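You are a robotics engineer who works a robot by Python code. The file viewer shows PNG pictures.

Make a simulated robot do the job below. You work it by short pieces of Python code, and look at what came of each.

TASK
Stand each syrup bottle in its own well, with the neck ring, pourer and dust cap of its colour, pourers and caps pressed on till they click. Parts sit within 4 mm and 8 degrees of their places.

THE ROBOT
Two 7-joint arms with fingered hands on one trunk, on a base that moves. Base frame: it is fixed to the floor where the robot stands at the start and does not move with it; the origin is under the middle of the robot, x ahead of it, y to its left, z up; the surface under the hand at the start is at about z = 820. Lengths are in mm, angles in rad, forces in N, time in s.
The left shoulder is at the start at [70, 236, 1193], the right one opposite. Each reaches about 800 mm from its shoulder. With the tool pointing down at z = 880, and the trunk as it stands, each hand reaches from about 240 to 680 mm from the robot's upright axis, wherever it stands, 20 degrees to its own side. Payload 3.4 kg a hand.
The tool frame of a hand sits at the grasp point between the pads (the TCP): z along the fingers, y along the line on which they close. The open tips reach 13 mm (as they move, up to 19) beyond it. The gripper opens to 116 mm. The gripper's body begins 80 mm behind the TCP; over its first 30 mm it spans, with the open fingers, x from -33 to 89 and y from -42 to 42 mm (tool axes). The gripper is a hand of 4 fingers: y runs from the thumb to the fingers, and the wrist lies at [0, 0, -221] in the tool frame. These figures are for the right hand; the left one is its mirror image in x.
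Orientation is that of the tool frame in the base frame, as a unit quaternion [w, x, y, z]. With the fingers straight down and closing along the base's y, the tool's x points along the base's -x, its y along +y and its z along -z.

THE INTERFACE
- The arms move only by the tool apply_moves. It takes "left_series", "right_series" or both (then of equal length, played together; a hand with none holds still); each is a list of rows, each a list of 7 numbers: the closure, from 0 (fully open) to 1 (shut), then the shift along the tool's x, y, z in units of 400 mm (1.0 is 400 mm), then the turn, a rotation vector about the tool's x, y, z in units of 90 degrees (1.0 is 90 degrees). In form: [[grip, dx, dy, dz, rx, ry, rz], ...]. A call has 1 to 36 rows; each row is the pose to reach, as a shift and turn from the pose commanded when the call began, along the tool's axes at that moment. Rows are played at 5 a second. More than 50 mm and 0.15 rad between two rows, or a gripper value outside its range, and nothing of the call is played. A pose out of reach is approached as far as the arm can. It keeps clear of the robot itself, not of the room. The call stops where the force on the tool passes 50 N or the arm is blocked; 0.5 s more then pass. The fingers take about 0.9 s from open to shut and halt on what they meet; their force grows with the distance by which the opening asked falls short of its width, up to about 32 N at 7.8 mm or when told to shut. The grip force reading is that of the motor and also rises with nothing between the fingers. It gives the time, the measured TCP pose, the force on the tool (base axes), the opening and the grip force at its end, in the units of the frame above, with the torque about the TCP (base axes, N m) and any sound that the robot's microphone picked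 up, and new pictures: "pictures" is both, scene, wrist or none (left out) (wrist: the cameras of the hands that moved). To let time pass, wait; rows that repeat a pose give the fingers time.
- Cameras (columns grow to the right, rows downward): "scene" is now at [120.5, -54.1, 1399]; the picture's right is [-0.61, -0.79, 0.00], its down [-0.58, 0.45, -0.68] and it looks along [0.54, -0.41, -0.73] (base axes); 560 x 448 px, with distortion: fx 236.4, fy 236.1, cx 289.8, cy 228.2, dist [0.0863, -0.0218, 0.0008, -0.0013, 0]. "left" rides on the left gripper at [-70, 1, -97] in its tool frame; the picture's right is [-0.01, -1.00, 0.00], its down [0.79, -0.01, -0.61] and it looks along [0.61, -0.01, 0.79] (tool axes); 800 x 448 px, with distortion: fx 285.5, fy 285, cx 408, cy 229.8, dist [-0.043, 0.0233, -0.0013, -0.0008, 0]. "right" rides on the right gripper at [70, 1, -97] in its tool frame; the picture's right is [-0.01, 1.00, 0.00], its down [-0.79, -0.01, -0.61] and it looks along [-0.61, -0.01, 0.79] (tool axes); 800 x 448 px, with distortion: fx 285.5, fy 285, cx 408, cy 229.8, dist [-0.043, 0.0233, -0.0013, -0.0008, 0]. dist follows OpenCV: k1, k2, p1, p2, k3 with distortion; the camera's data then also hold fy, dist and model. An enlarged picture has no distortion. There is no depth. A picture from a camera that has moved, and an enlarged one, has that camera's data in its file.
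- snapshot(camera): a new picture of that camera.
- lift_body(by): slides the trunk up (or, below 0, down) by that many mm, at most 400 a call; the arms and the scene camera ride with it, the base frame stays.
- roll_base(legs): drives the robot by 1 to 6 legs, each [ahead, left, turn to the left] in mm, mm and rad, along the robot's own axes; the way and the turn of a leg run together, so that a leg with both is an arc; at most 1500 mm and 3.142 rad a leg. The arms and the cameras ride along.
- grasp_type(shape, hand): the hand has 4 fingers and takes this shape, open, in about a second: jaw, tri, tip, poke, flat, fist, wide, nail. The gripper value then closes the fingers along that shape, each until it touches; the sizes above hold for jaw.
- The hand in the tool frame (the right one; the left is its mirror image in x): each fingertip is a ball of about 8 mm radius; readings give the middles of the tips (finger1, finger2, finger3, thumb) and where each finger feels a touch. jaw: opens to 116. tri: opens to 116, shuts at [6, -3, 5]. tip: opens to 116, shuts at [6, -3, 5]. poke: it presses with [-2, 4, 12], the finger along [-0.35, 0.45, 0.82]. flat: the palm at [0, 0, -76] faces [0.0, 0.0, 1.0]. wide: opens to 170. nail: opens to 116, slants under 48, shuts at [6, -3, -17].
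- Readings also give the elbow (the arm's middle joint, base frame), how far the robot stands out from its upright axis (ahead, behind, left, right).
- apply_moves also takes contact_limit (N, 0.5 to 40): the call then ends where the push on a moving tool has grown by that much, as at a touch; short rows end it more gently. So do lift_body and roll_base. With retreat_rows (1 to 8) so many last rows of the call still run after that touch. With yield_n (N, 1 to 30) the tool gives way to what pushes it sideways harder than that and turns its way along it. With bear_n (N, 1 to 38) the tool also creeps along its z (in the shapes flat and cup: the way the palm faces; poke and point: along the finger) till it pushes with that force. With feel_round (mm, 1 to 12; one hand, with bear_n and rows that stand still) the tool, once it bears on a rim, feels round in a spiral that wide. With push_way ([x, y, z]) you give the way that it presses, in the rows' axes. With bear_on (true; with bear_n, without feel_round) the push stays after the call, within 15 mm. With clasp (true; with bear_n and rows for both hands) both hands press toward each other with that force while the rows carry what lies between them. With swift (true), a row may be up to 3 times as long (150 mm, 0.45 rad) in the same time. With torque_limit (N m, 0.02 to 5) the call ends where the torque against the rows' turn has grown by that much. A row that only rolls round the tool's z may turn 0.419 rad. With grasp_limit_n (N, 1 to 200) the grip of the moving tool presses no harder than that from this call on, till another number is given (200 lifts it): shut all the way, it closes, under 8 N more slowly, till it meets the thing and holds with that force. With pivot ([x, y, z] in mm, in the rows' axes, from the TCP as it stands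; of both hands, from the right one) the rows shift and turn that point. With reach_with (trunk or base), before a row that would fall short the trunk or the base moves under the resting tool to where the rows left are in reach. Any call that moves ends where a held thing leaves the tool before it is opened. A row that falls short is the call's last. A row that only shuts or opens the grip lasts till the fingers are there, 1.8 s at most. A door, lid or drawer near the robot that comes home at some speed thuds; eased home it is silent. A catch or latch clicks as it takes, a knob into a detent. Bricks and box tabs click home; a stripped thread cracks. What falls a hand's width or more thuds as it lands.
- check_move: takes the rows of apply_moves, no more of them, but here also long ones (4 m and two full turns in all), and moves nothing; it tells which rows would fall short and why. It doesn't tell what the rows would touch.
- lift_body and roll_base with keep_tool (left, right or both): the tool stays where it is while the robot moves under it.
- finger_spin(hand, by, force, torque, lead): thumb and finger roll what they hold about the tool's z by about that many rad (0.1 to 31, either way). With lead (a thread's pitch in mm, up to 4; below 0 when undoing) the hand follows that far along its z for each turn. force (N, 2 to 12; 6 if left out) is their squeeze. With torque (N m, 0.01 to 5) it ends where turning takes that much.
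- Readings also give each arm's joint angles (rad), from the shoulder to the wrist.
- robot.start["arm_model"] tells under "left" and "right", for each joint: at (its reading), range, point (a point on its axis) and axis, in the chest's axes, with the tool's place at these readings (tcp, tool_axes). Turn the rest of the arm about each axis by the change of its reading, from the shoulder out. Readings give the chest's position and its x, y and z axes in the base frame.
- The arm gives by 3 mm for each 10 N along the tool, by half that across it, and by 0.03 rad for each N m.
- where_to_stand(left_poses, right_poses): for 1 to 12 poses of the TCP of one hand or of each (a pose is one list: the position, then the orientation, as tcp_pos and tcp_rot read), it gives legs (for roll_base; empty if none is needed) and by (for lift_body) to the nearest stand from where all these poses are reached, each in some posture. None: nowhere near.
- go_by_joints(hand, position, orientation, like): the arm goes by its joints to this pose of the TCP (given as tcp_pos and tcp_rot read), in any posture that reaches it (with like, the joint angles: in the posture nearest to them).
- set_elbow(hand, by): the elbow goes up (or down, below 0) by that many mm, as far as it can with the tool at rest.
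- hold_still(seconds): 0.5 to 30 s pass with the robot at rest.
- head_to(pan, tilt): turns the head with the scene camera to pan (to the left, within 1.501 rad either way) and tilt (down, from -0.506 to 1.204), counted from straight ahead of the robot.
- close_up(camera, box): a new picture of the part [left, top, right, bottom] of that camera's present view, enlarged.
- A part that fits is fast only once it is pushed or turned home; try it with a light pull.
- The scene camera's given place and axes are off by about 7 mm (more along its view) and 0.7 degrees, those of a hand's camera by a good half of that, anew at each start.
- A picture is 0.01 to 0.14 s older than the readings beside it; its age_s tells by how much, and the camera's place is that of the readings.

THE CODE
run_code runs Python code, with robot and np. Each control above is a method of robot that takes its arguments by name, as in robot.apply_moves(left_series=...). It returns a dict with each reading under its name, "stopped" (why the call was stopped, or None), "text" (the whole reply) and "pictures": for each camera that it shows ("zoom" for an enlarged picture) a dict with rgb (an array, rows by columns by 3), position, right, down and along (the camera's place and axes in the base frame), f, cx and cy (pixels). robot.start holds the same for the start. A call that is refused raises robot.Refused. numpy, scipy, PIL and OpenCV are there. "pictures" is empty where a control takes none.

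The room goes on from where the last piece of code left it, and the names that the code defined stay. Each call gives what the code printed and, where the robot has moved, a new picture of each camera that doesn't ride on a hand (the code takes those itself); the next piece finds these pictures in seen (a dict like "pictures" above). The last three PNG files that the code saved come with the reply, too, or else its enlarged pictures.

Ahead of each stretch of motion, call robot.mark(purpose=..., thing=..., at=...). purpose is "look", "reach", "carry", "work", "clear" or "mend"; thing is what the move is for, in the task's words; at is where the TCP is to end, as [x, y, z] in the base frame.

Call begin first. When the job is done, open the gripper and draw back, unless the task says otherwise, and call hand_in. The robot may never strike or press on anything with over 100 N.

Request:
begin()

```text
The code runs in /workdir/runs/start0.
t: 0.0
left_tcp_pos: [410.3, -33.8, 1062.0]
left_tcp_rot: [0.0, 0.0, 1.0, 0.001]
left_force: [-0.3, 0.1, -0.4]
left_ft_torque: [0.0, 0.0, -0.01]
left_finger_gap: 115.8
left_finger_force: 0.1
left_shape: jaw
left_fingertips: [[-18.6, 66.2, 4.6], [18.6, 66.2, 5.0], [18.6, -65.1, 4.8], [-18.6, -66.0, 4.4]]
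left_joint angles: [1.649, 0.183, -1.374, 1.614, -1.485, 1.777, -0.124]
left_elbow: [343.0, 258.7, 1218.9]
right_tcp_pos: [295.5, -371.3, 1166.7]
right_tcp_rot: [0.0, -0.001, 1.0, 0.0]
right_force: [-0.1, 0.6, 0.0]
right_ft_torque: [0.0, 0.0, -0.02]
right_finger_gap: 116.2
right_finger_force: 0.1
right_shape: jaw
right_fingertips: [[18.8, 66.1, 5.4], [-19.1, 66.1, 5.1], [-19.1, -66.5, 5.1], [19.0, -66.1, 4.9]]
right_joint angles: [0.653, 1.986, -0.117, 2.152, -0.963, 1.829, 2.068]
right_elbow: [27.9, -490.0, 1293.7]
trunk travel left (down, up): [-700.0, 240.0]
robot x, y, heading: [1.3, -1.1, 0.006]
stands out: [505.0, 263.0, 316.0, 564.0]
chest position: [2.9, -1.7, 1193.0]
chest axes: [[1.0, 0.0, -0.002], [0.0, 1.0, 0.0015], [0.002, -0.0015, 1.0]]
head pan, tilt: [-0.654, 0.819]
at 0 s; pictures: scene
```

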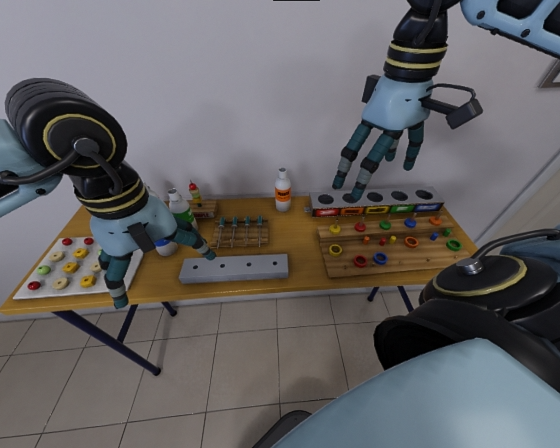

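```python
import numpy as np, cv2, json
from PIL import Image
print(robot.start.keys())
for k,v in robot.start.items():
    if k not in('pictures','text'): print(k, v)
p=robot.start['pictures']['scene']
print({k:v for k,v in p.items() if k!='rgb'})
def save(p,name,sc=1):
    im=Image.fromarray(p['rgb'])
    if sc!=1: im=im.resize((int(im.width*sc),int(im.height*sc)),Image.LANCZOS)
    im.save(name)
r=robot.close_up(camera='scene',box=[300,170,480,290]); z1=r['pictures']['zoom']; save(z1,'a.png')
print({k:v for k,v in z1.items() if k!='rgb'}, z1['rgb'].shape)
r=robot.close_up(camera='scene',box=[140,160,320,300]); z2=r['pictures']['zoom']; save(z2,'b.png')
r=robot.close_up(camera='scene',box=[0,170,190,320]); z3=r['pictures']['zoom']; save(z3,'c.png')
```

```text
dict_keys(['stopped', 'text', 't', 'left_tcp_pos', 'left_tcp_rot', 'left_force', 'left_ft_torque', 'left_finger_gap', 'left_finger_force', 'left_shape', 'left_fingertips', 'left_joint angles', 'left_elbow', 'right_tcp_pos', 'right_tcp_rot', 'right_force', 'right_ft_torque', 'right_finger_gap', 'right_finger_force', 'right_shape', 'right_fingertips', 'right_joint angles', 'right_elbow', 'trunk travel left (down, up)', 'robot x, y, heading', 'stands out', 'chest position', 'chest axes', 'head pan, tilt', 'pictures', 'arm_model'])
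stopped None
t 0.0
left_tcp_pos [410.3, -33.8, 1062.0]
left_tcp_rot [0.0, 0.0, 1.0, 0.001]
left_force [-0.3, 0.1, -0.4]
left_ft_torque [0.0, 0.0, -0.01]
left_finger_gap 115.8
left_finger_force 0.1
left_shape jaw
left_fingertips [[-18.6, 66.2, 4.6], [18.6, 66.2, 5.0], [18.6, -65.1, 4.8], [-18.6, -66.0, 4.4]]
left_joint angles [1.649, 0.183, -1.374, 1.614, -1.485, 1.777, -0.124]
left_elbow [343.0, 258.7, 1218.9]
right_tcp_pos [295.5, -371.3, 1166.7]
right_tcp_rot [0.0, -0.001, 1.0, 0.0]
right_force [-0.1, 0.6, 0.0]
right_ft_torque [0.0, 0.0, -0.02]
right_finger_gap 116.2
right_finger_force 0.1
right_shape jaw
right_fingertips [[18.8, 66.1, 5.4], [-19.1, 66.1, 5.1], [-19.1, -66.5, 5.1], [19.0, -66.1, 4.9]]
right_joint angles [0.653, 1.986, -0.117, 2.152, -0.963, 1.829, 2.068]
right_elbow [27.9, -490.0, 1293.7]
trunk travel left (down, up) [-700.0, 240.0]
robot x, y, heading [1.3, -1.1, 0.006]
stands out [505.0, 263.0, 316.0, 564.0]
chest position [2.9, -1.7, 1193.0]
chest axes [[1.0, 0.0, -0.002], [0.0, 1.0, 0.0015], [0.002, -0.0015, 1.0]]
head pan, tilt [-0.654, 0.819]
arm_model {'left': {'at': [1.64934, 0.18291, -1.37392, 1.61391, -1.4844, 1.77727, -0.12357], 'range': [[-1.15192, 2.96706], [-0.40143, 2.56563], [-2.56563, 2.56563], [0.03491, 2.51327], [-2.86234, 2.86234], [-2.00713, 2.00713], [-3.00197, 3.00197]], 'point': [[67.6, 171.0, 0.0], [67.6, 237.9, -0.1], [148.0, 252.8, 6.3], [340.3, 260.0, 27.5], [380.2, 169.7, 50.1], [404.9, -30.7, 92.9], [405.1, -30.8, 37.9]], 'axis': [[0.0, -1.0, 0.0015], [-0.0805, 0.0015, 0.9968], [-0.9801, -0.182, -0.0789], [0.1144, -0.1938, -0.9744], [-0.1197, 0.971, -0.2071], [0.9924, 0.1231, 0.0035], [-0.0037, 0.0017, 1.0]], 'slides': [False, False, False, False, False, False, False], 'tcp': [405.7, -31.0, -128.5], 'tool_axes': [[-1.0, 0.0002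, -0.0037], [0.0002, 1.0, -0.0017], [0.0037, -0.0017, -1.0]]}, 'right': {'at': [0.65188, 1.98688, -0.11781, 2.15129, -0.96377, 1.82945, 2.06787], 'range': [[-1.15192, 2.96706], [-0.40143, 2.56563], [-2.56563, 2.56563], [0.03491, 2.51327], [-2.86234, 2.86234], [-2.00713, 2.00713], [-3.00197, 3.00197]], 'point': [[67.6, -167.4, 0.5], [67.6, -234.3, 0.6], [47.4, -309.3, 27.0], [24.8, -485.7, 103.6], [114.8, -463.4, 144.4], [289.9, -368.0, 197.5], [290.1, -368.2, 142.5]], 'axis': [[0.0, -1.0, 0.0015], [-0.7937, -0.0009, -0.6083], [-0.2459, -0.9142, 0.3222], [-0.4593, 0.4026, 0.7918], [0.8486, 0.4623, 0.2572], [-0.4776, 0.8786, -0.0032], [0.0028, -0.0021, -1.0]], 'slides': [False, False, False, False, False, False, False], 'tcp': [290.5, -368.5, -23.9], 'tool_axes': [[-1.0, -0.0009, -0.0028], [-0.0009, 1.0, -0.0021], [0.0028, -0.0021, -1.0]]}}
{'position': array([ 120.5,  -54.1, 1399. ]), 'right': array([-0.6088, -0.7934,  0.    ]), 'down': array([-0.5805,  0.4454, -0.6817]), 'along': array([ 0.5408, -0.415 , -0.7316]), 'f': 236.4, 'cx': 289.8, 'cy': 228.2, 'fy': 236.1, 'dist': array([ 0.0863, -0.0218,  0.0008, -0.0013,  0.    ]), 'model': 'radial', 'age_s': 0.033}
{'position': array([ 120.5,  -54.1, 1399. ]), 'right': array([-0.6088, -0.7934,  0.    ]), 'down': array([-0.5805,  0.4454, -0.6817]), 'along': array([ 0.5408, -0.415 , -0.7316]), 'f': 767.1, 'cx': -33.0, 'cy': 217.0, 'age_s': 0.033} (445, 560, 3)
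at 0 s; pictures: a.png, b.png, c.png
```

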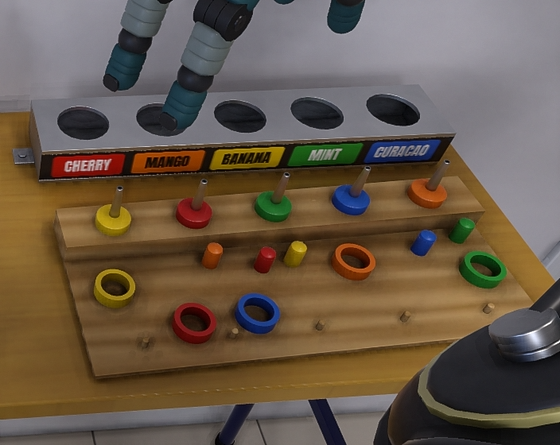

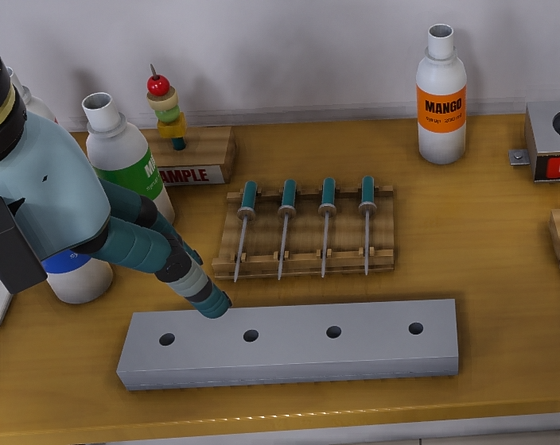

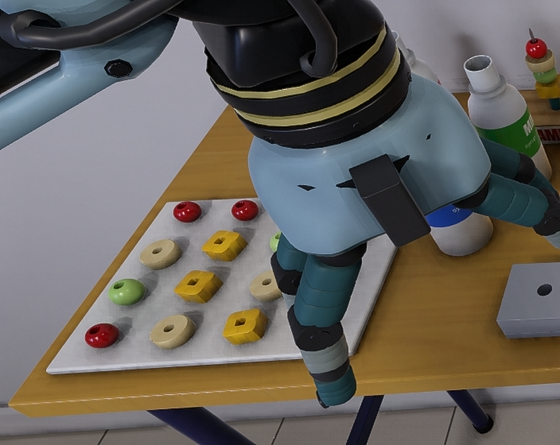

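```python
r=robot.snapshot(camera='left'); L0=r['pictures']['left']; save(L0,'a.png',1.5)
r=robot.snapshot(camera='right'); R0=r['pictures']['right']; save(R0,'b.png',1.5)
r=robot.snapshot(camera='scene'); S0=r['pictures']['scene']; save(S0,'c.png',2.5)
for p in (L0,R0): print({k:v for k,v in p.items() if k!='rgb'})
```

```text
{'position': array([ 478.5,  -34.2, 1161.1]), 'right': array([ 0.0096, -1.    , -0.0014]), 'down': array([-0.7948, -0.0085,  0.6069]), 'along': array([-0.6068, -0.0047, -0.7948]), 'f': 285.5, 'cx': 408.0, 'cy': 229.8, 'fy': 285.0, 'dist': array([-0.043 ,  0.0233, -0.0013, -0.0008,  0.    ]), 'model': 'radial', 'age_s': 0.05}
{'position': array([ 225.3, -370.9, 1264.2]), 'right': array([0.0079, 1.    , 0.0024]), 'down': array([ 0.7955, -0.0077,  0.6059]), 'along': array([ 0.6059, -0.0028, -0.7955]), 'f': 285.5, 'cx': 408.0, 'cy': 229.8, 'fy': 285.0, 'dist': array([-0.043 ,  0.0233, -0.0013, -0.0008,  0.    ]), 'model': 'radial', 'age_s': 0.038}
at 0 s; pictures: a.png, b.png, c.png
```

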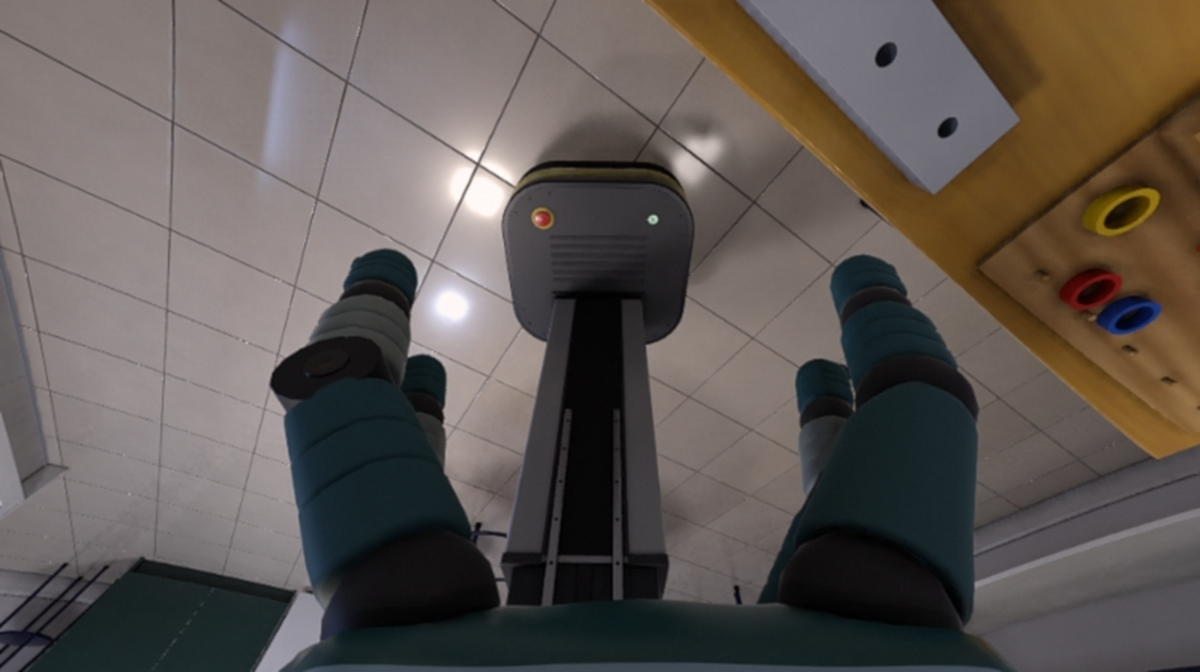

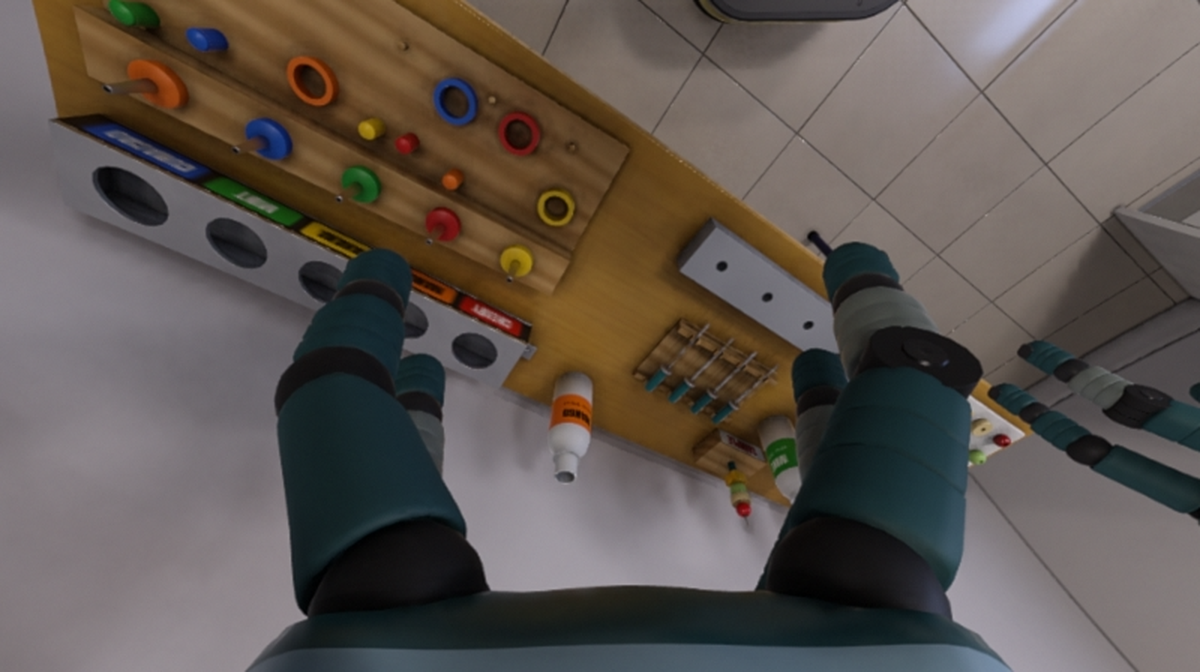

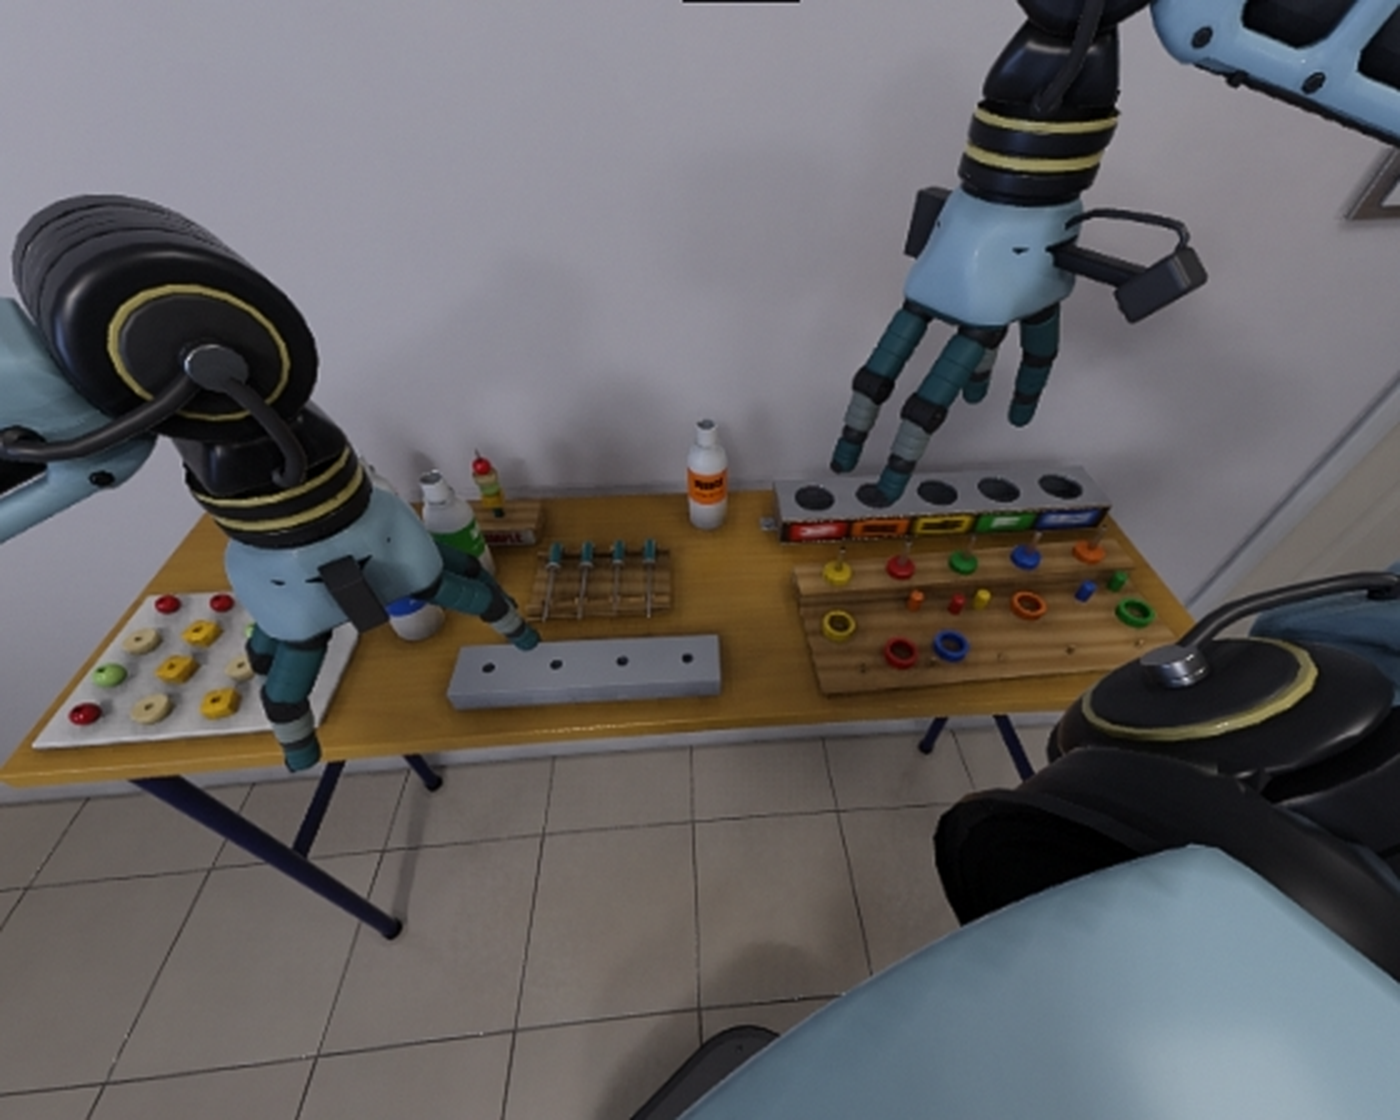

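```python
from scipy.spatial.transform import Rotation as Rot
def ray(p,u,v):
    f=p['f']; fy=p.get('fy',f)
    if 'dist' in p and p['dist'] is not None:
        K=np.array([[f,0,p['cx']],[0,fy,p['cy']],[0,0,1.]])
        xy=cv2.undistortPointsIter(np.array([[[u,v]]],float),K,np.array(p['dist'],float),None,None,(cv2.TERM_CRITERIA_COUNT|cv2.TERM_CRITERIA_EPS,50,1e-9))[0,0]
    else: xy=np.array([(u-p['cx'])/f,(v-p['cy'])/fy])
    d=xy[0]*np.array(p['right'])+xy[1]*np.array(p['down'])+np.array(p['along'])
    return np.array(p['position'],float), d/np.linalg.norm(d)
def onz(p,u,v,z):
    o,d=ray(p,u,v); return o+d*(z-o[2])/d[2]
def proj(p,X):
    X=np.atleast_2d(np.array(X,float))-np.array(p['position'])
    c=np.stack([X@np.array(p['right']),X@np.array(p['down']),X@np.array(p['along'])],1)
    x=c[:,0]/c[:,2]; y=c[:,1]/c[:,2]
    if 'dist' in p and p['dist'] is not None:
        k1,k2,p1,p2,k3=p['dist']; r2=x*x+y*y; rad=1+k1*r2+k2*r2*r2+k3*r2**3
        x,y=x*rad+2*p1*x*y+p2*(r2+2*x*x), y*rad+p1*(r2+2*y*y)+2*p2*x*y
    return np.stack([p['f']*x+p['cx'],p.get('fy',p['f'])*y+p['cy']],1)
def tri(obs):
    A=np.zeros((3,3));b=np.zeros(3);rs=[]
    for p,u,v in obs:
        o,d=ray(p,u,v); M=np.eye(3)-np.outer(d,d); A+=M; b+=M@o; rs.append((o,M))
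    X=np.linalg.solve(A,b)
    return X,[float(np.linalg.norm(M@(X-o))) for o,M in rs]
np.set_printoptions(precision=1,suppress=True,linewidth=160)
for nm,(u,v) in dict(FL=(0,783),Fm=(700,735),Fr=(1090,700),BL=(215,510),Bm=(600,495),Br=(1110,500),Rr=(1190,620)).items():
    print(nm,onz(S0,u/2.5,v/2.5,820))
# triangulate
for nm,a,b in [('yel ring',(115,286),(556,208)),('red ring',(194,320),(519,133)),('blue ring',(258,311),(455,101)),('orange ring',(354,259),(311,81)),('well1',(83,122),(474,350)),('well4',(317,113),(236,243)),('well5',(393,109),(130,196)),('tip y',(119,188),(509,280))]:
    print(nm,tri([(z1,*a),(R0,b[0]/1.5,b[1]/1.5)]))
print('mango top',tri([(z2,440,31),(R0,565/1.5,477/1.5)]))
r=robot.close_up(camera='scene',box=[120,160,220,260]); z4=r['pictures']['zoom']; save(z4,'a.png',1.5)
r=robot.close_up(camera='right',box=[440,240,600,380]); z5=r['pictures']['zoom']; save(z5,'b.png',1.2)
r=robot.close_up(camera='right',box=[20,0,420,260]); z6=r['pictures']['zoom']; save(z6,'c.png',1.5)
```

```text
FL [747.5 327.3 820. ]
Fm [ 375.5 -217.2  820. ]
Fr [ 154.6 -580.5  820. ]
BL [1075.8  112.8  820. ]
Bm [ 786.9 -328.4  820. ]
Br [ 318.  -914.6  820. ]
Rr [ 144.9 -776.   820. ]
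yel ring (array([ 378.8, -426.8,  839.3]), [3.3748666271591325, 3.3748666271589802])
red ring (array([ 308.1, -453.6,  842.6]), [3.498007650944844, 3.4980076509448996])
blue ring (array([ 280.7, -505.7,  843.5]), [2.6427350348913, 2.6427350348914027])
orange ring (array([ 263.2, -621.7,  848.3]), [2.1093054352914877, 2.109305435291598])
well1 (array([ 541.3, -536.4,  867. ]), [5.599342157593467, 5.599342157593514])
well4 (array([ 394.7, -734.9,  879.5]), [3.4113953826442693, 3.411395382644338])
well5 (array([ 345.3, -789.3,  891.2]), [2.8108689436918324, 2.8108689436917715])
tip y (array([ 429.2, -470.8,  898.4]), [4.198943441078492, 4.198943441078342])
mango top (array([ 643.8, -427.8,  972.7]), [5.372709625359158, 5.372709625359163])
at 0 s; pictures: a.png, b.png, c.png
```

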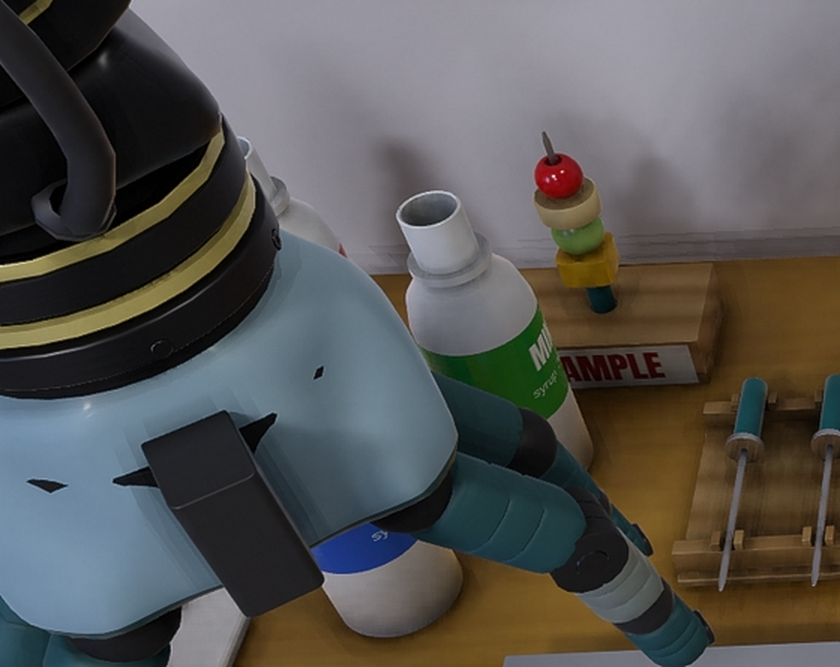

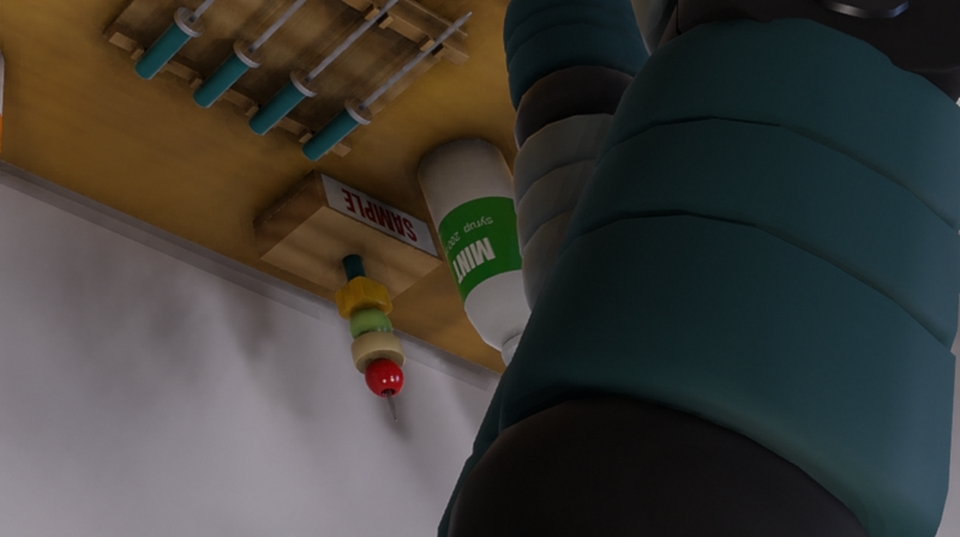

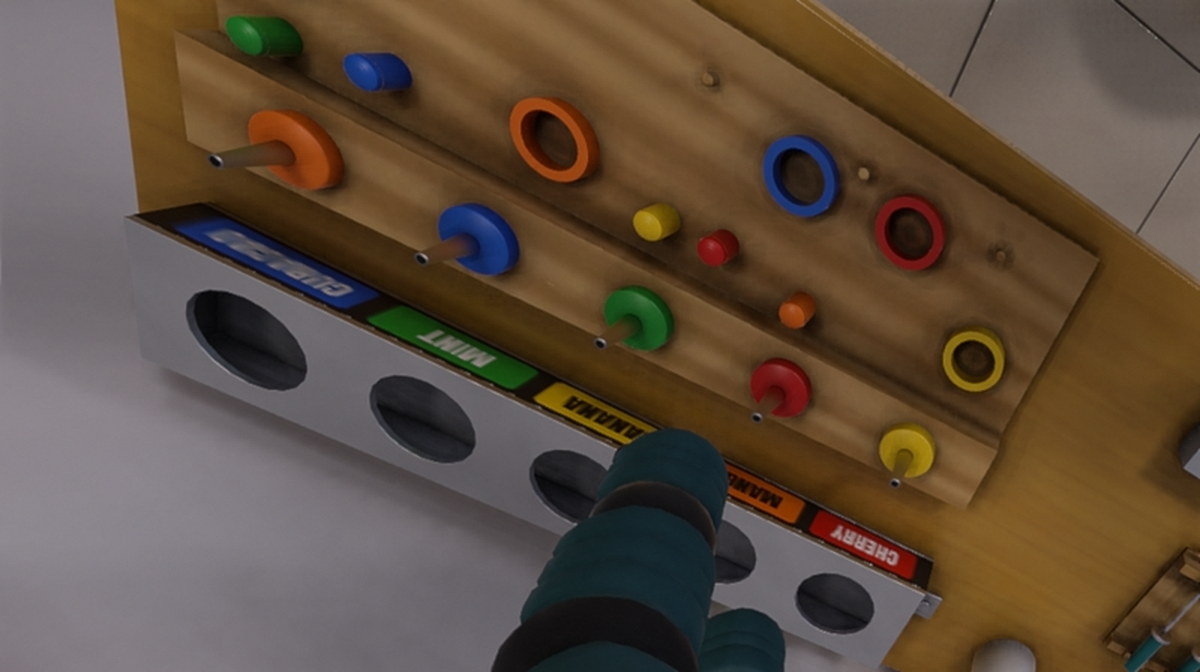

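```python
# table edge
E=[onz(S0,u/2.5,v/2.5,820) for u,v in [(0,773),(400,748),(700,722),(1060,690)]]
E2=[onz(R0,u/1.5,v/1.5,820) for u,v in [(460,0),(640,124),(780,222)]]
E3=[onz(L0,u/1.5,v/1.5,820) for u,v in [(660,0),(900,222),(1165,452)]]
for e in (E,E2,E3):
    e=np.array(e); d=e[-1]-e[0]; print(e, np.arctan2(d[1],d[0]))
th=-0.585
def uv(X,th=th):
    X=np.array(X,float); c,s=np.cos(th),np.sin(th)
    return np.array([c*X[0]+s*X[1],-s*X[0]+c*X[1],X[2]])
for nm,(u,v) in dict(footFL=(395,932),footBL=(437,785),footBR=(927,748)).items(): print(nm,uv(onz(S0,u/2.5,v/2.5,10)))
for z in (0,150,250): print('base front',z,onz(L0,600/1.5,162/1.5,z),onz(L0,503/1.5,220/1.5,z),onz(L0,694/1.5,220/1.5,z))
for e in E+E2+E3: print(uv(e))
print('mango',uv(onz(z2,442,148,820)))
print('mint',uv(onz(z4,545/1.5,445/1.5,820)), uv(onz(z4,430/1.5,208/1.5,975)))
print('cur',uv(onz(z4,392/1.5,585/1.5,820)))
print('cherry top',uv(onz(z4,228/1.5,148/1.5,975)))
for a in [(83,122),(160,119),(240,116),(317,113),(393,109)]: print(uv(onz(z1,*a,875)))
r=robot.close_up(camera='scene',box=[0,260,440,448]); z7=r['pictures']['zoom']; save(z7,'a.png',2)
```

```text
[[ 760.2  327.5  820. ]
 [ 553.4   31.2  820. ]
 [ 387.6 -226.   820. ]
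 [ 180.2 -566.6  820. ]] -2.1462081101074326
[[ 208.6 -493.5  820. ]
 [ 302.2 -343.9  820. ]
 [ 398.9 -189.8  820. ]] 1.0113148256453908
[[ 490.4  -63.8  820. ]
 [ 349.2 -275.1  820. ]
 [  55.  -729.1  820. ]] -2.150276890727918
footFL [487.6 651.5  10. ]
footBL [780.9 652.5  10. ]
footBR [ 786.2 -527.8   10. ]
base front 0 [186.4  -4.5   0. ] [ 28.9 268.5   0. ] [  34.3 -266.5    0. ]
base front 150 [224.1  -8.3 150. ] [ 87.  229.4 150. ] [  91.6 -236.5  150. ]
base front 250 [249.3 -10.9 250. ] [125.7 203.3 250. ] [ 129.9 -216.5  250. ]
[452.9 692.8 820. ]
[444.2 331.7 820. ]
[448.   25.7 820. ]
[ 463.2 -372.9  820. ]
[ 446.5 -296.2  820. ]
[ 441.9 -119.9  820. ]
[437.3  62.  820. ]
[444.1 217.6 820. ]
[443.  -36.5 820. ]
[ 448.5 -577.5  820. ]
mango [778.4   1.1 820. ]
mint [698.1 311.1 820. ] [690.  311.4 975. ]
cur [612.8 362.7 820. ]
cherry top [739.4 411.5 975. ]
[ 745.6 -144.2  875. ]
[ 744.8 -226.4  875. ]
[ 743.8 -312.5  875. ]
[ 743.  -396.2  875. ]
[ 743.9 -480.2  875. ]
at 0 s; pictures: a.png
```

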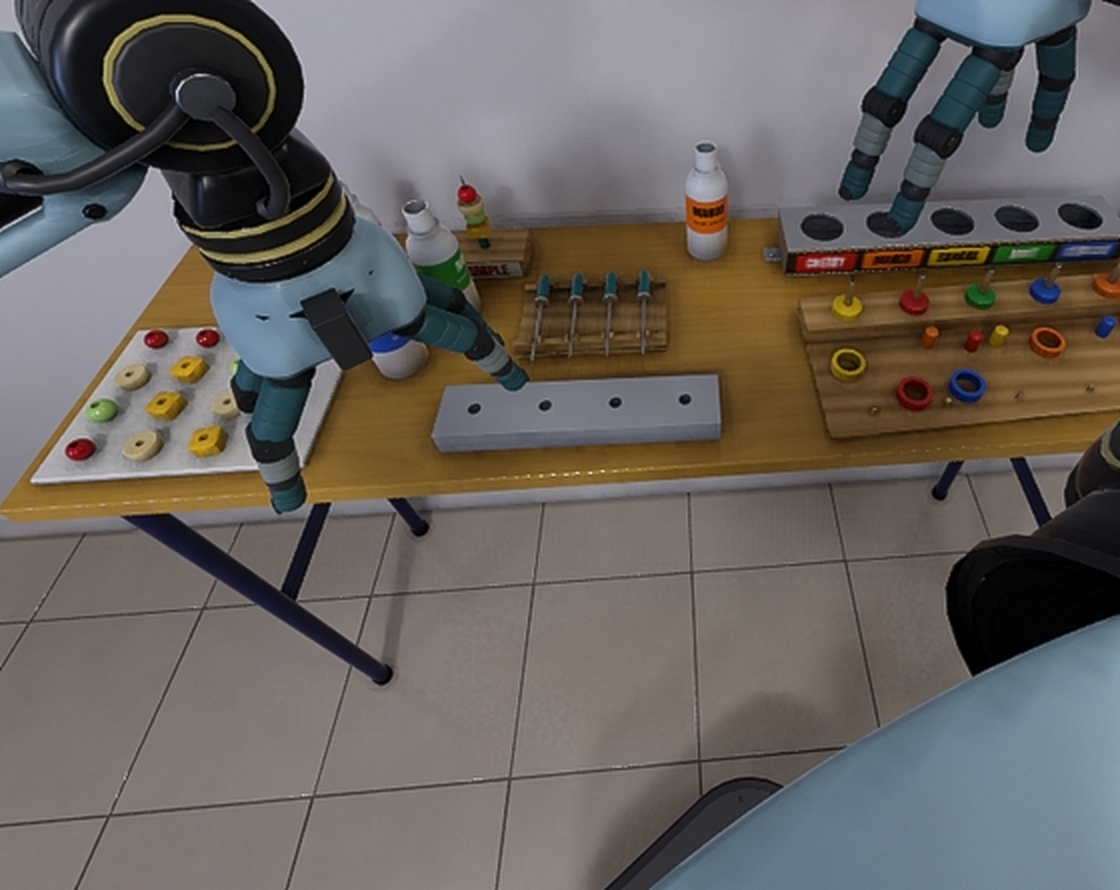

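```python
th=-0.58
Rz=lambda a: Rot.from_rotvec([0,0,a]).as_matrix()
RT=Rz(th)
T2B=lambda p: RT@np.array(p,float)
B2T=lambda p: RT.T@np.array(p,float)
R00=np.diag([-1.,1,-1])
def Rh(hand,yaw=0,head=th):
    return Rz(head+yaw+(np.pi if hand=='left' else 0))@R00
last=dict(robot.start)
def q2R(q): return Rot.from_quat([q[1],q[2],q[3],q[0]]).as_matrix()
def R2q(R):
    q=Rot.from_matrix(R).as_quat(); return [float(q[3]),float(q[0]),float(q[1]),float(q[2])]
def pose(h,r=None):
    r=r or last
    return np.array(r[h+'_tcp_pos'],float), q2R(r[h+'_tcp_rot'])
G={'left':0.0,'right':0.0}
def upd(r):
    for k,v in r.items():
        if k not in('pictures',): last[k]=v
    return r
def plan(p0,R0,g0,wps,vmax=38,wmax=0.125,nmin=3,rad=25,ease=True):
    """wps: list of (p,R,g); smooth path with rounded corners, eased in time"""
    P=[np.array(p0,float)];Rs=[Rot.from_matrix(R0)];Gs=[g0]
    for p,R,g in wps:
        P.append(P[-1] if p is None else np.array(p,float)); Rs.append(Rs[-1] if R is None else Rot.from_matrix(R)); Gs.append(Gs[-1] if g is None else g)
    # dense samples in units of rows
    D=[];
    acc=np.zeros(3)
    for i in range(len(P)-1):
        rv=(Rs[i+1]*Rs[i].inv()).as_rotvec()
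        n=max(np.linalg.norm(P[i+1]-P[i])/vmax,np.linalg.norm(rv)/wmax,0.05)
        m=max(2,int(n*40))
        for k in range(m):
            t=k/m
            D.append(np.r_[P[i]+(P[i+1]-P[i])*t,(Rot.from_rotvec(rv*t)*Rs[i]).as_quat(),Gs[i]+(Gs[i+1]-Gs[i])*t])
    D.append(np.r_[P[-1],Rs[-1].as_quat(),Gs[-1]]); D=np.array(D)
    for i in range(1,len(D)):
        if D[i,3:7]@D[i-1,3:7]<0: D[i,3:7]*=-1
    w=int(rad/vmax*40)
    if len(wps)>1 and w>0:
        S=D.copy()
        for i in range(len(D)):
            ww=min(w,i,len(D)-1-i); S[i]=D[i-ww:i+ww+1].mean(0)
        D=S
    L=(len(D)-1)/40
    if ease:
        N=max(nmin,int(np.ceil(L+2)))
        v=np.ones(N)
        for k,f in enumerate((0.35,0.75)):
            if N>2*k+1: v[k]=min(v[k],f); v[N-1-k]=min(v[N-1-k],f*0.8)
    else:
        N=max(nmin,int(np.ceil(L))); v=np.ones(N)
    s=np.cumsum(v)/v.sum()*(len(D)-1)
    out=[]
    for x in s:
        i=min(int(x),len(D)-2); t=x-i; d=D[i]*(1-t)+D[i+1]*t
        out.append((d[:3],Rot.from_quat(d[3:7]).as_matrix(),float(d[7])))
    return out
def torows(p0,R0,poses):
    rows=[]
    for p,R,g in poses:
        d=R0.T@(p-p0)/400; rv=Rot.from_matrix(R0.T@R).as_rotvec()/(np.pi/2)
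        rows.append([float(np.clip(g,0,1))]+[float(x) for x in d]+[float(x) for x in rv])
    return rows
def brief(r,hands=('left','right')):
    print('t',r.get('t'),'stopped:',r.get('stopped'), {k:r[k] for k in r if 'sound' in k or 'heard' in k})
    for h in hands:
        if h+'_tcp_pos' not in r: continue
        p,R=pose(h,r); Rt=RT.T@R
        print(' ',h,'T',B2T(p),'z-axis',np.round(Rt[:,2],3).tolist(),'F',B2T(r[h+'_force']),'gap',r[h+'_finger_gap'],'gf',r[h+'_finger_force'],'q',r.get(h+'_joint angles'))
def mk(spec,**kw):
    pl={h:plan(*pose(h),G[h],w,**kw) for h,w in spec.items()}
    N=max(len(v) for v in pl.values())
    kw2=dict(kw); kw2['nmin']=N
    pl={h:plan(*pose(h),G[h],w,**kw2) for h,w in spec.items()}
    return {h+'_series':torows(*pose(h),v) for h,v in pl.items()}
def play(series,show=True,**kw):
    r=upd(robot.apply_moves(**series,**kw))
    for k,v in series.items(): G[k.split('_')[0]]=v[-1][0]
    if show: brief(r,[k.split('_')[0] for k in series])
    return r
def chk(series):
    r=robot.check_move(**series); print(r['text'][:700]); return r
p0,R0_=pose('left')
s=mk({'left':[((405,90,1085),Rz(1.4)@R00,0),((400,210,1110),Rz(2.8)@R00,0)]})
print(len(s['left_series'])); chk(s)
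```

```text
25
every row is in reach
left fingertips at the last pose, as now bent (base frame): [[359.0, 155.0, 1106.0], [394.0, 142.0, 1106.0], [439.0, 267.0, 1106.0], [403.0, 279.0, 1106.0]]
at 0 s; pictures: scene
```

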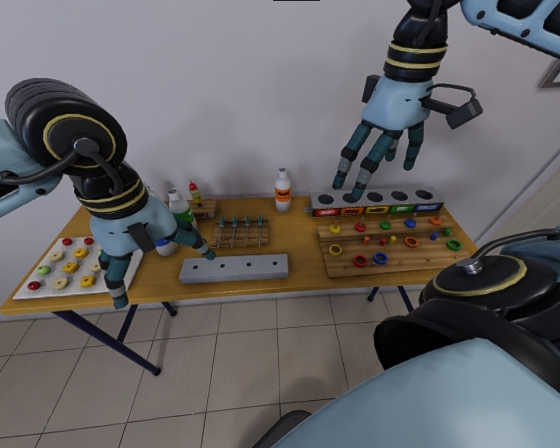

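```python
robot.mark(purpose='reach',thing='mint syrup bottle',at=[400,210,1110])
r=play(s,pictures='both')
print(r['text'])
S1=r['pictures']['scene']; L1=r['pictures']['left']
save(L1,'a.png',1.5)
z8=robot.close_up(camera='scene',box=[90,155,240,275])['pictures']['zoom']; save(z8,'b.png',1.8)
```

```text
t 6.2 stopped: None {}
  left T [ 217.1  395.4 1110.9] z-axis [0.002, -0.004, -1.0] F [-0.6  0.9 -0.1] gap 115.8 gf 0.1 q [1.874, 1.011, -1.457, 2.019, -1.257, 1.824, 2.285]
t: 6.2
left_tcp_pos: [398.3, 211.7, 1110.9]
left_tcp_rot: [0.002, 0.985, -0.172, 0.0]
left_force: [0.0, 1.1, -0.1]
left_ft_torque: [0.04, 0.0, -0.02]
left_finger_gap: 115.8
left_finger_force: 0.1
left_shape: jaw
left_fingertips: [[-18.6, 66.2, 4.6], [18.6, 66.2, 5.0], [18.6, -65.1, 4.8], [-18.6, -66.0, 4.4]]
left_joint angles: [1.874, 1.011, -1.457, 2.019, -1.257, 1.824, 2.285]
left_elbow: [228.6, 452.2, 1248.8]
right_tcp_pos: [294.0, -372.1, 1167.3]
right_tcp_rot: [0.0, -0.001, 1.0, 0.0]
right_force: [0.7, -0.1, 0.3]
right_ft_torque: [-0.04, 0.01, 0.0]
right_finger_gap: 116.2
right_finger_force: 0.0
right_shape: jaw
right_fingertips: [[18.8, 66.1, 5.4], [-19.1, 66.1, 5.1], [-19.1, -66.5, 5.1], [19.0, -66.1, 4.9]]
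right_joint angles: [0.653, 1.986, -0.122, 2.15, -0.965, 1.829, 2.066]
right_elbow: [28.0, -486.2, 1296.0]
left joints allow a turn about the tool's z of: [5.236, -0.698]
trunk travel left (down, up): [-700.0, 240.0]
robot x, y, heading: [1.3, -1.1, 0.006]
stands out: [450.0, 263.0, 518.0, 563.0]
chest position: [0.6, -1.3, 1194.9]
chest axes: [[1.0, 0.0, -0.0017], [0.0, 1.0, 0.0004], [0.0017, -0.0004, 1.0]]
head pan, tilt: [-0.654, 0.819]
at 6 s; pictures: scene, a.png, b.png
```

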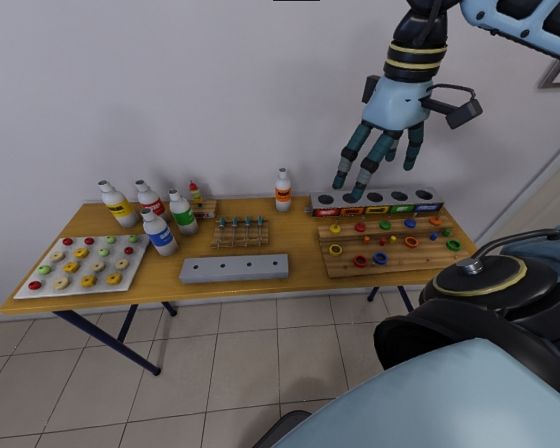

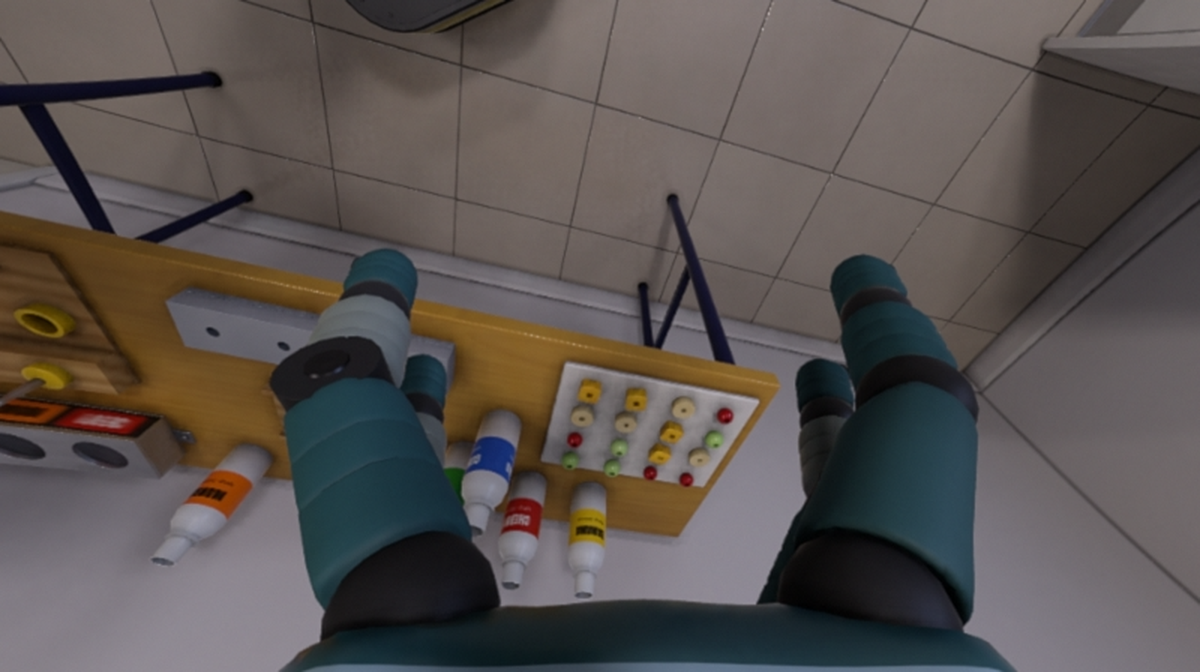

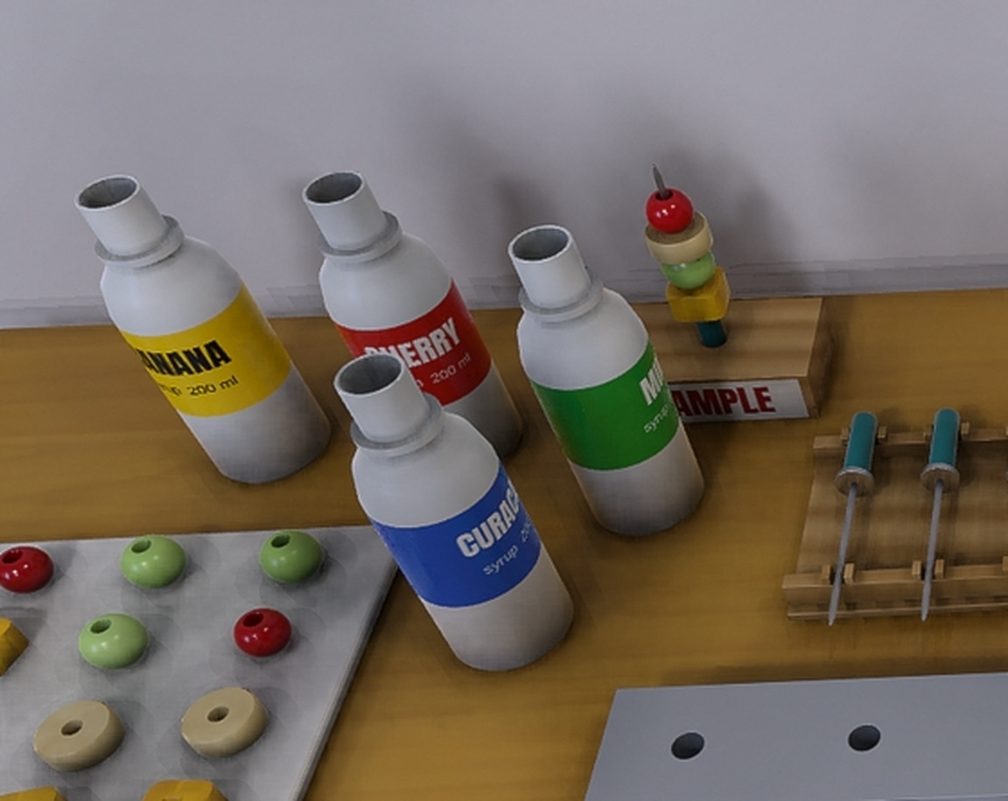

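```python
import pickle, time
VIEWS=[]
def snap(cam):
    r=robot.snapshot(camera=cam); p=r['pictures'][cam]; p['cam']=cam; return p
def zoomat(cam,full,Xb,half,tag=None,store=True):
    u,v=proj(full,Xb)[0]; H,W=full['rgb'].shape[:2]
    hx=half; hy=half*H/W
    if cam!='scene': hx=half*1.4; hy=hx*H/W
    u=np.clip(u,hx,W-hx); v=np.clip(v,hy,H-hy)
    z=robot.close_up(camera=cam,box=[int(round(u-hx)),int(round(v-hy)),int(round(u+hx)),int(round(v+hy))])['pictures']['zoom']
    z['cam']=cam; z['tag']=tag; z['station']=last['t']; z['rd']={k:v for k,v in last.items() if k not in('text','arm_model','pictures')}
    if store: VIEWS.append(z)
    return z
def sheet(ims,name,cols=3,w=500):
    ims=[i['rgb'] if isinstance(i,dict) else i for i in ims]
    ims=[cv2.resize(i,(w,int(i.shape[0]*w/i.shape[1])),interpolation=cv2.INTER_AREA if i.shape[1]>w else cv2.INTER_CUBIC) for i in ims]
    h=max(i.shape[0] for i in ims); rows=(len(ims)+cols-1)//cols
    out=np.zeros((rows*h,cols*w,3),np.uint8)
    for k,i in enumerate(ims): out[(k//cols)*h:(k//cols)*h+i.shape[0],(k%cols)*w:(k%cols+1)*w]=i
    Image.fromarray(out).save(name)
bt={}
for nm,a,b in [('banana',(107,192),(584,595)),('cherry',(335,186),(511,585)),('curacao',(369,374),(477,531))]:
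    X,e=tri([(z8,a[0]/1.8,a[1]/1.8),(L1,b[0]/1.5,b[1]/1.5)]); bt[nm]=B2T(X); print(nm,B2T(X),e)
bt['mint']=B2T(onz(z8,540/1.8,243/1.8,975)); 
X,e=tri([(z2,440,31),(L1,162/1.5,561/1.5),(R0,565/1.5,477/1.5)]); bt['mango']=B2T(X); print(bt,e)
S1=snap('scene'); L1=snap('left'); R1=snap('right')
zs=[]
for nm in bt:
    zs.append(zoomat('scene',S1,T2B(bt[nm]-[0,0,40]),47,nm))
for nm in ('banana','cherry','mango'):
    zs.append(zoomat('left',L1,T2B(bt[nm]-[0,0,40]),52,nm))
zs.append(zoomat('right',R1,T2B(bt['mango']-[0,0,40]),52,'mango'))
sheet(zs,'a.png')
print(zs[0]['f'],zs[-1]['f'])
```

```text
banana [716.1 486.1 985.1] [7.200004658729697, 7.200004658729818]
cherry [717.6 394.4 982.1] [7.046714744638469, 7.046714744638267]
curacao [601.4 346.2 978.5] [5.244514218414505, 5.244514218414496]
{'banana': array([716.1, 486.1, 985.1]), 'cherry': array([717.6, 394.4, 982.1]), 'curacao': array([601.4, 346.2, 978.5]), 'mint': array([691. , 308.5, 975. ]), 'mango': array([766.5,  -7.1, 974.9])} [7.7870291937175935, 4.51453104508229, 3.2997144338223046]
1423.1 1532.3
at 6 s; pictures: a.png
```

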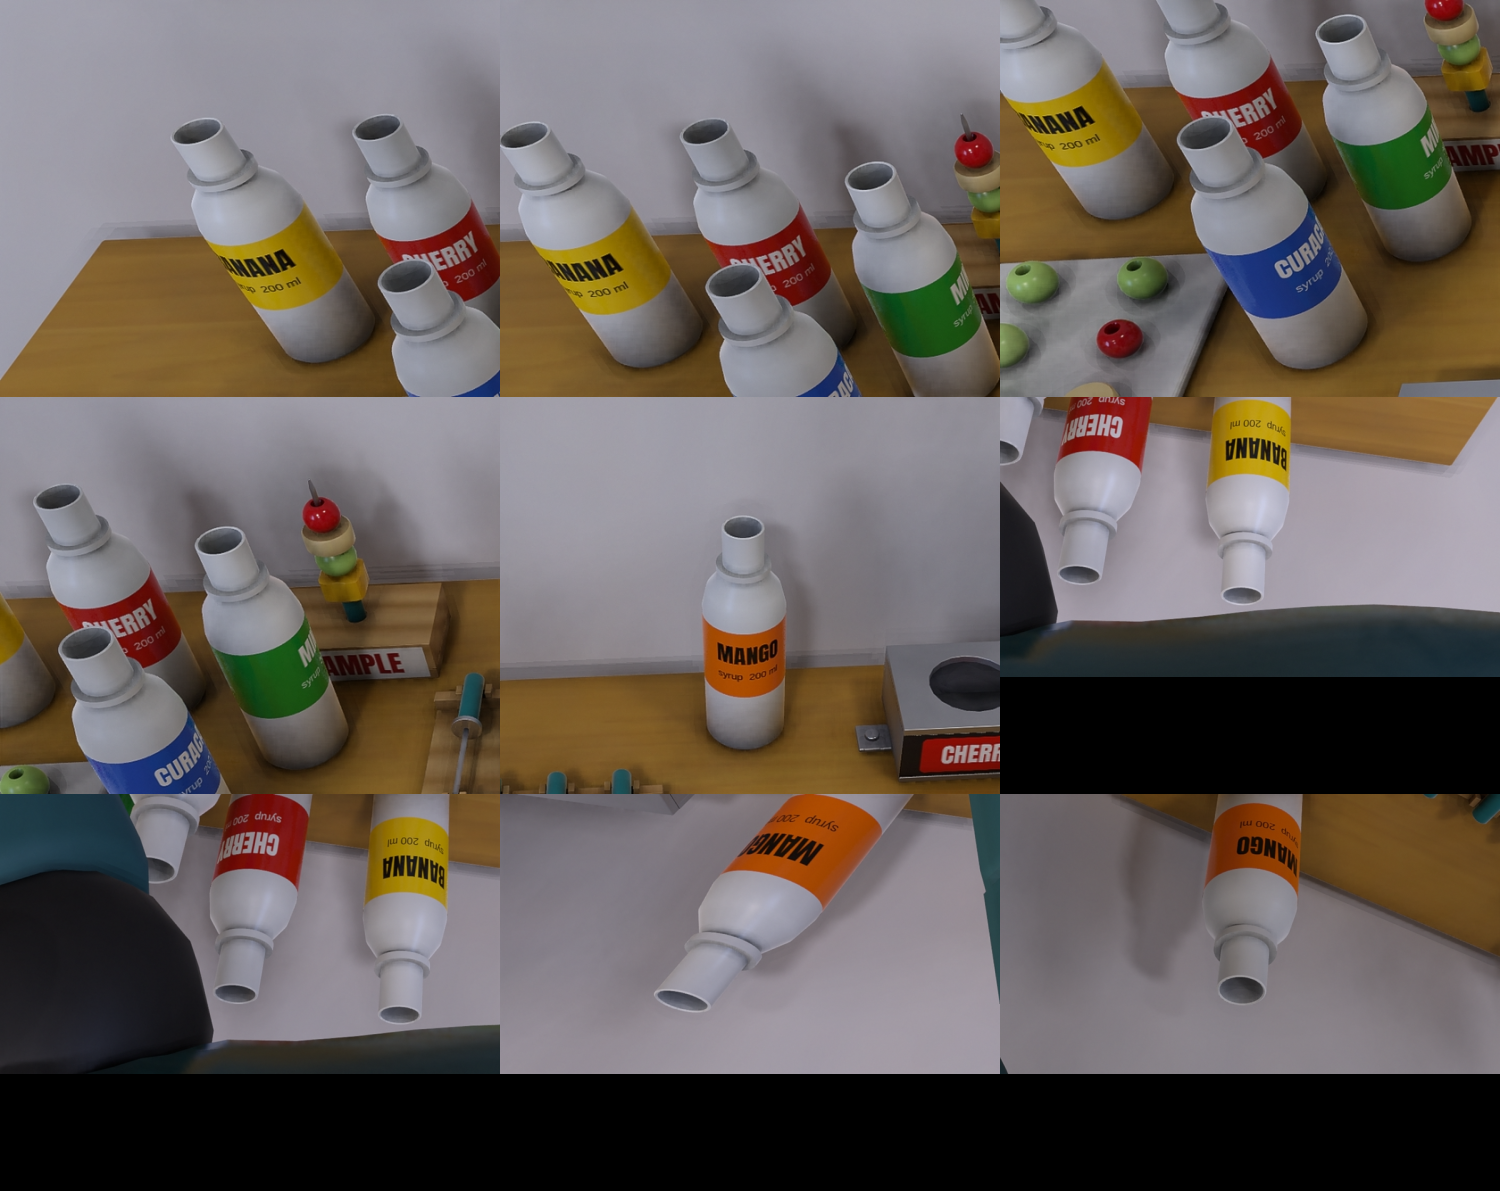

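```python
def tips_b(h,r=None):
    r=r or last; p,R=pose(h,r); return [p+R@np.array(t) for t in r[h+'_fingertips']]
def draw_sphere(im,z,X,rad,col=(255,255,0)):
    o=np.array(z['position']); d=X-o; D=np.linalg.norm(d); d/=D
    a=np.cross(d,[0.3,0.5,0.8]); a/=np.linalg.norm(a); b=np.cross(d,a)
    c=o+d*(D-rad*rad/D); rr=rad*np.sqrt(1-(rad/D)**2)
    t=np.linspace(0,2*np.pi,80)
    for u,v in proj(z,c+rr*(np.outer(np.cos(t),a)+np.outer(np.sin(t),b))): cv2.circle(im,(int(round(u)),int(round(v))),1,col,-1)
ims=[];TIPZ={}
for h,F in (('right',R1),('left',L1)):
    for i,X in enumerate(tips_b(h)):
        z=zoomat(h,F,X,48,'tip%d'%i); TIPZ[h,i]=z
        im=np.clip(z['rgb']*1.6,0,255).astype(np.uint8); draw_sphere(im,z,X,8); ims.append(im)
sheet(ims,'a.png',cols=2,w=700)
# more zooms of board and wells for later calibration
for X in [(570,-170,850),(570,-300,850),(570,-430,850),(640,-170,870),(640,-300,870),(640,-430,870),(745,-185,875),(745,-330,875),(745,-450,875)]:
    zoomat('scene',S1,T2B(X),47,'board'); zoomat('right',R1,T2B(X),75,'board')
sheet(VIEWS[-18::2],'b.png'); sheet(VIEWS[-17::2],'c.png')
```

```text
at 6 s; pictures: a.png, b.png, c.png
```

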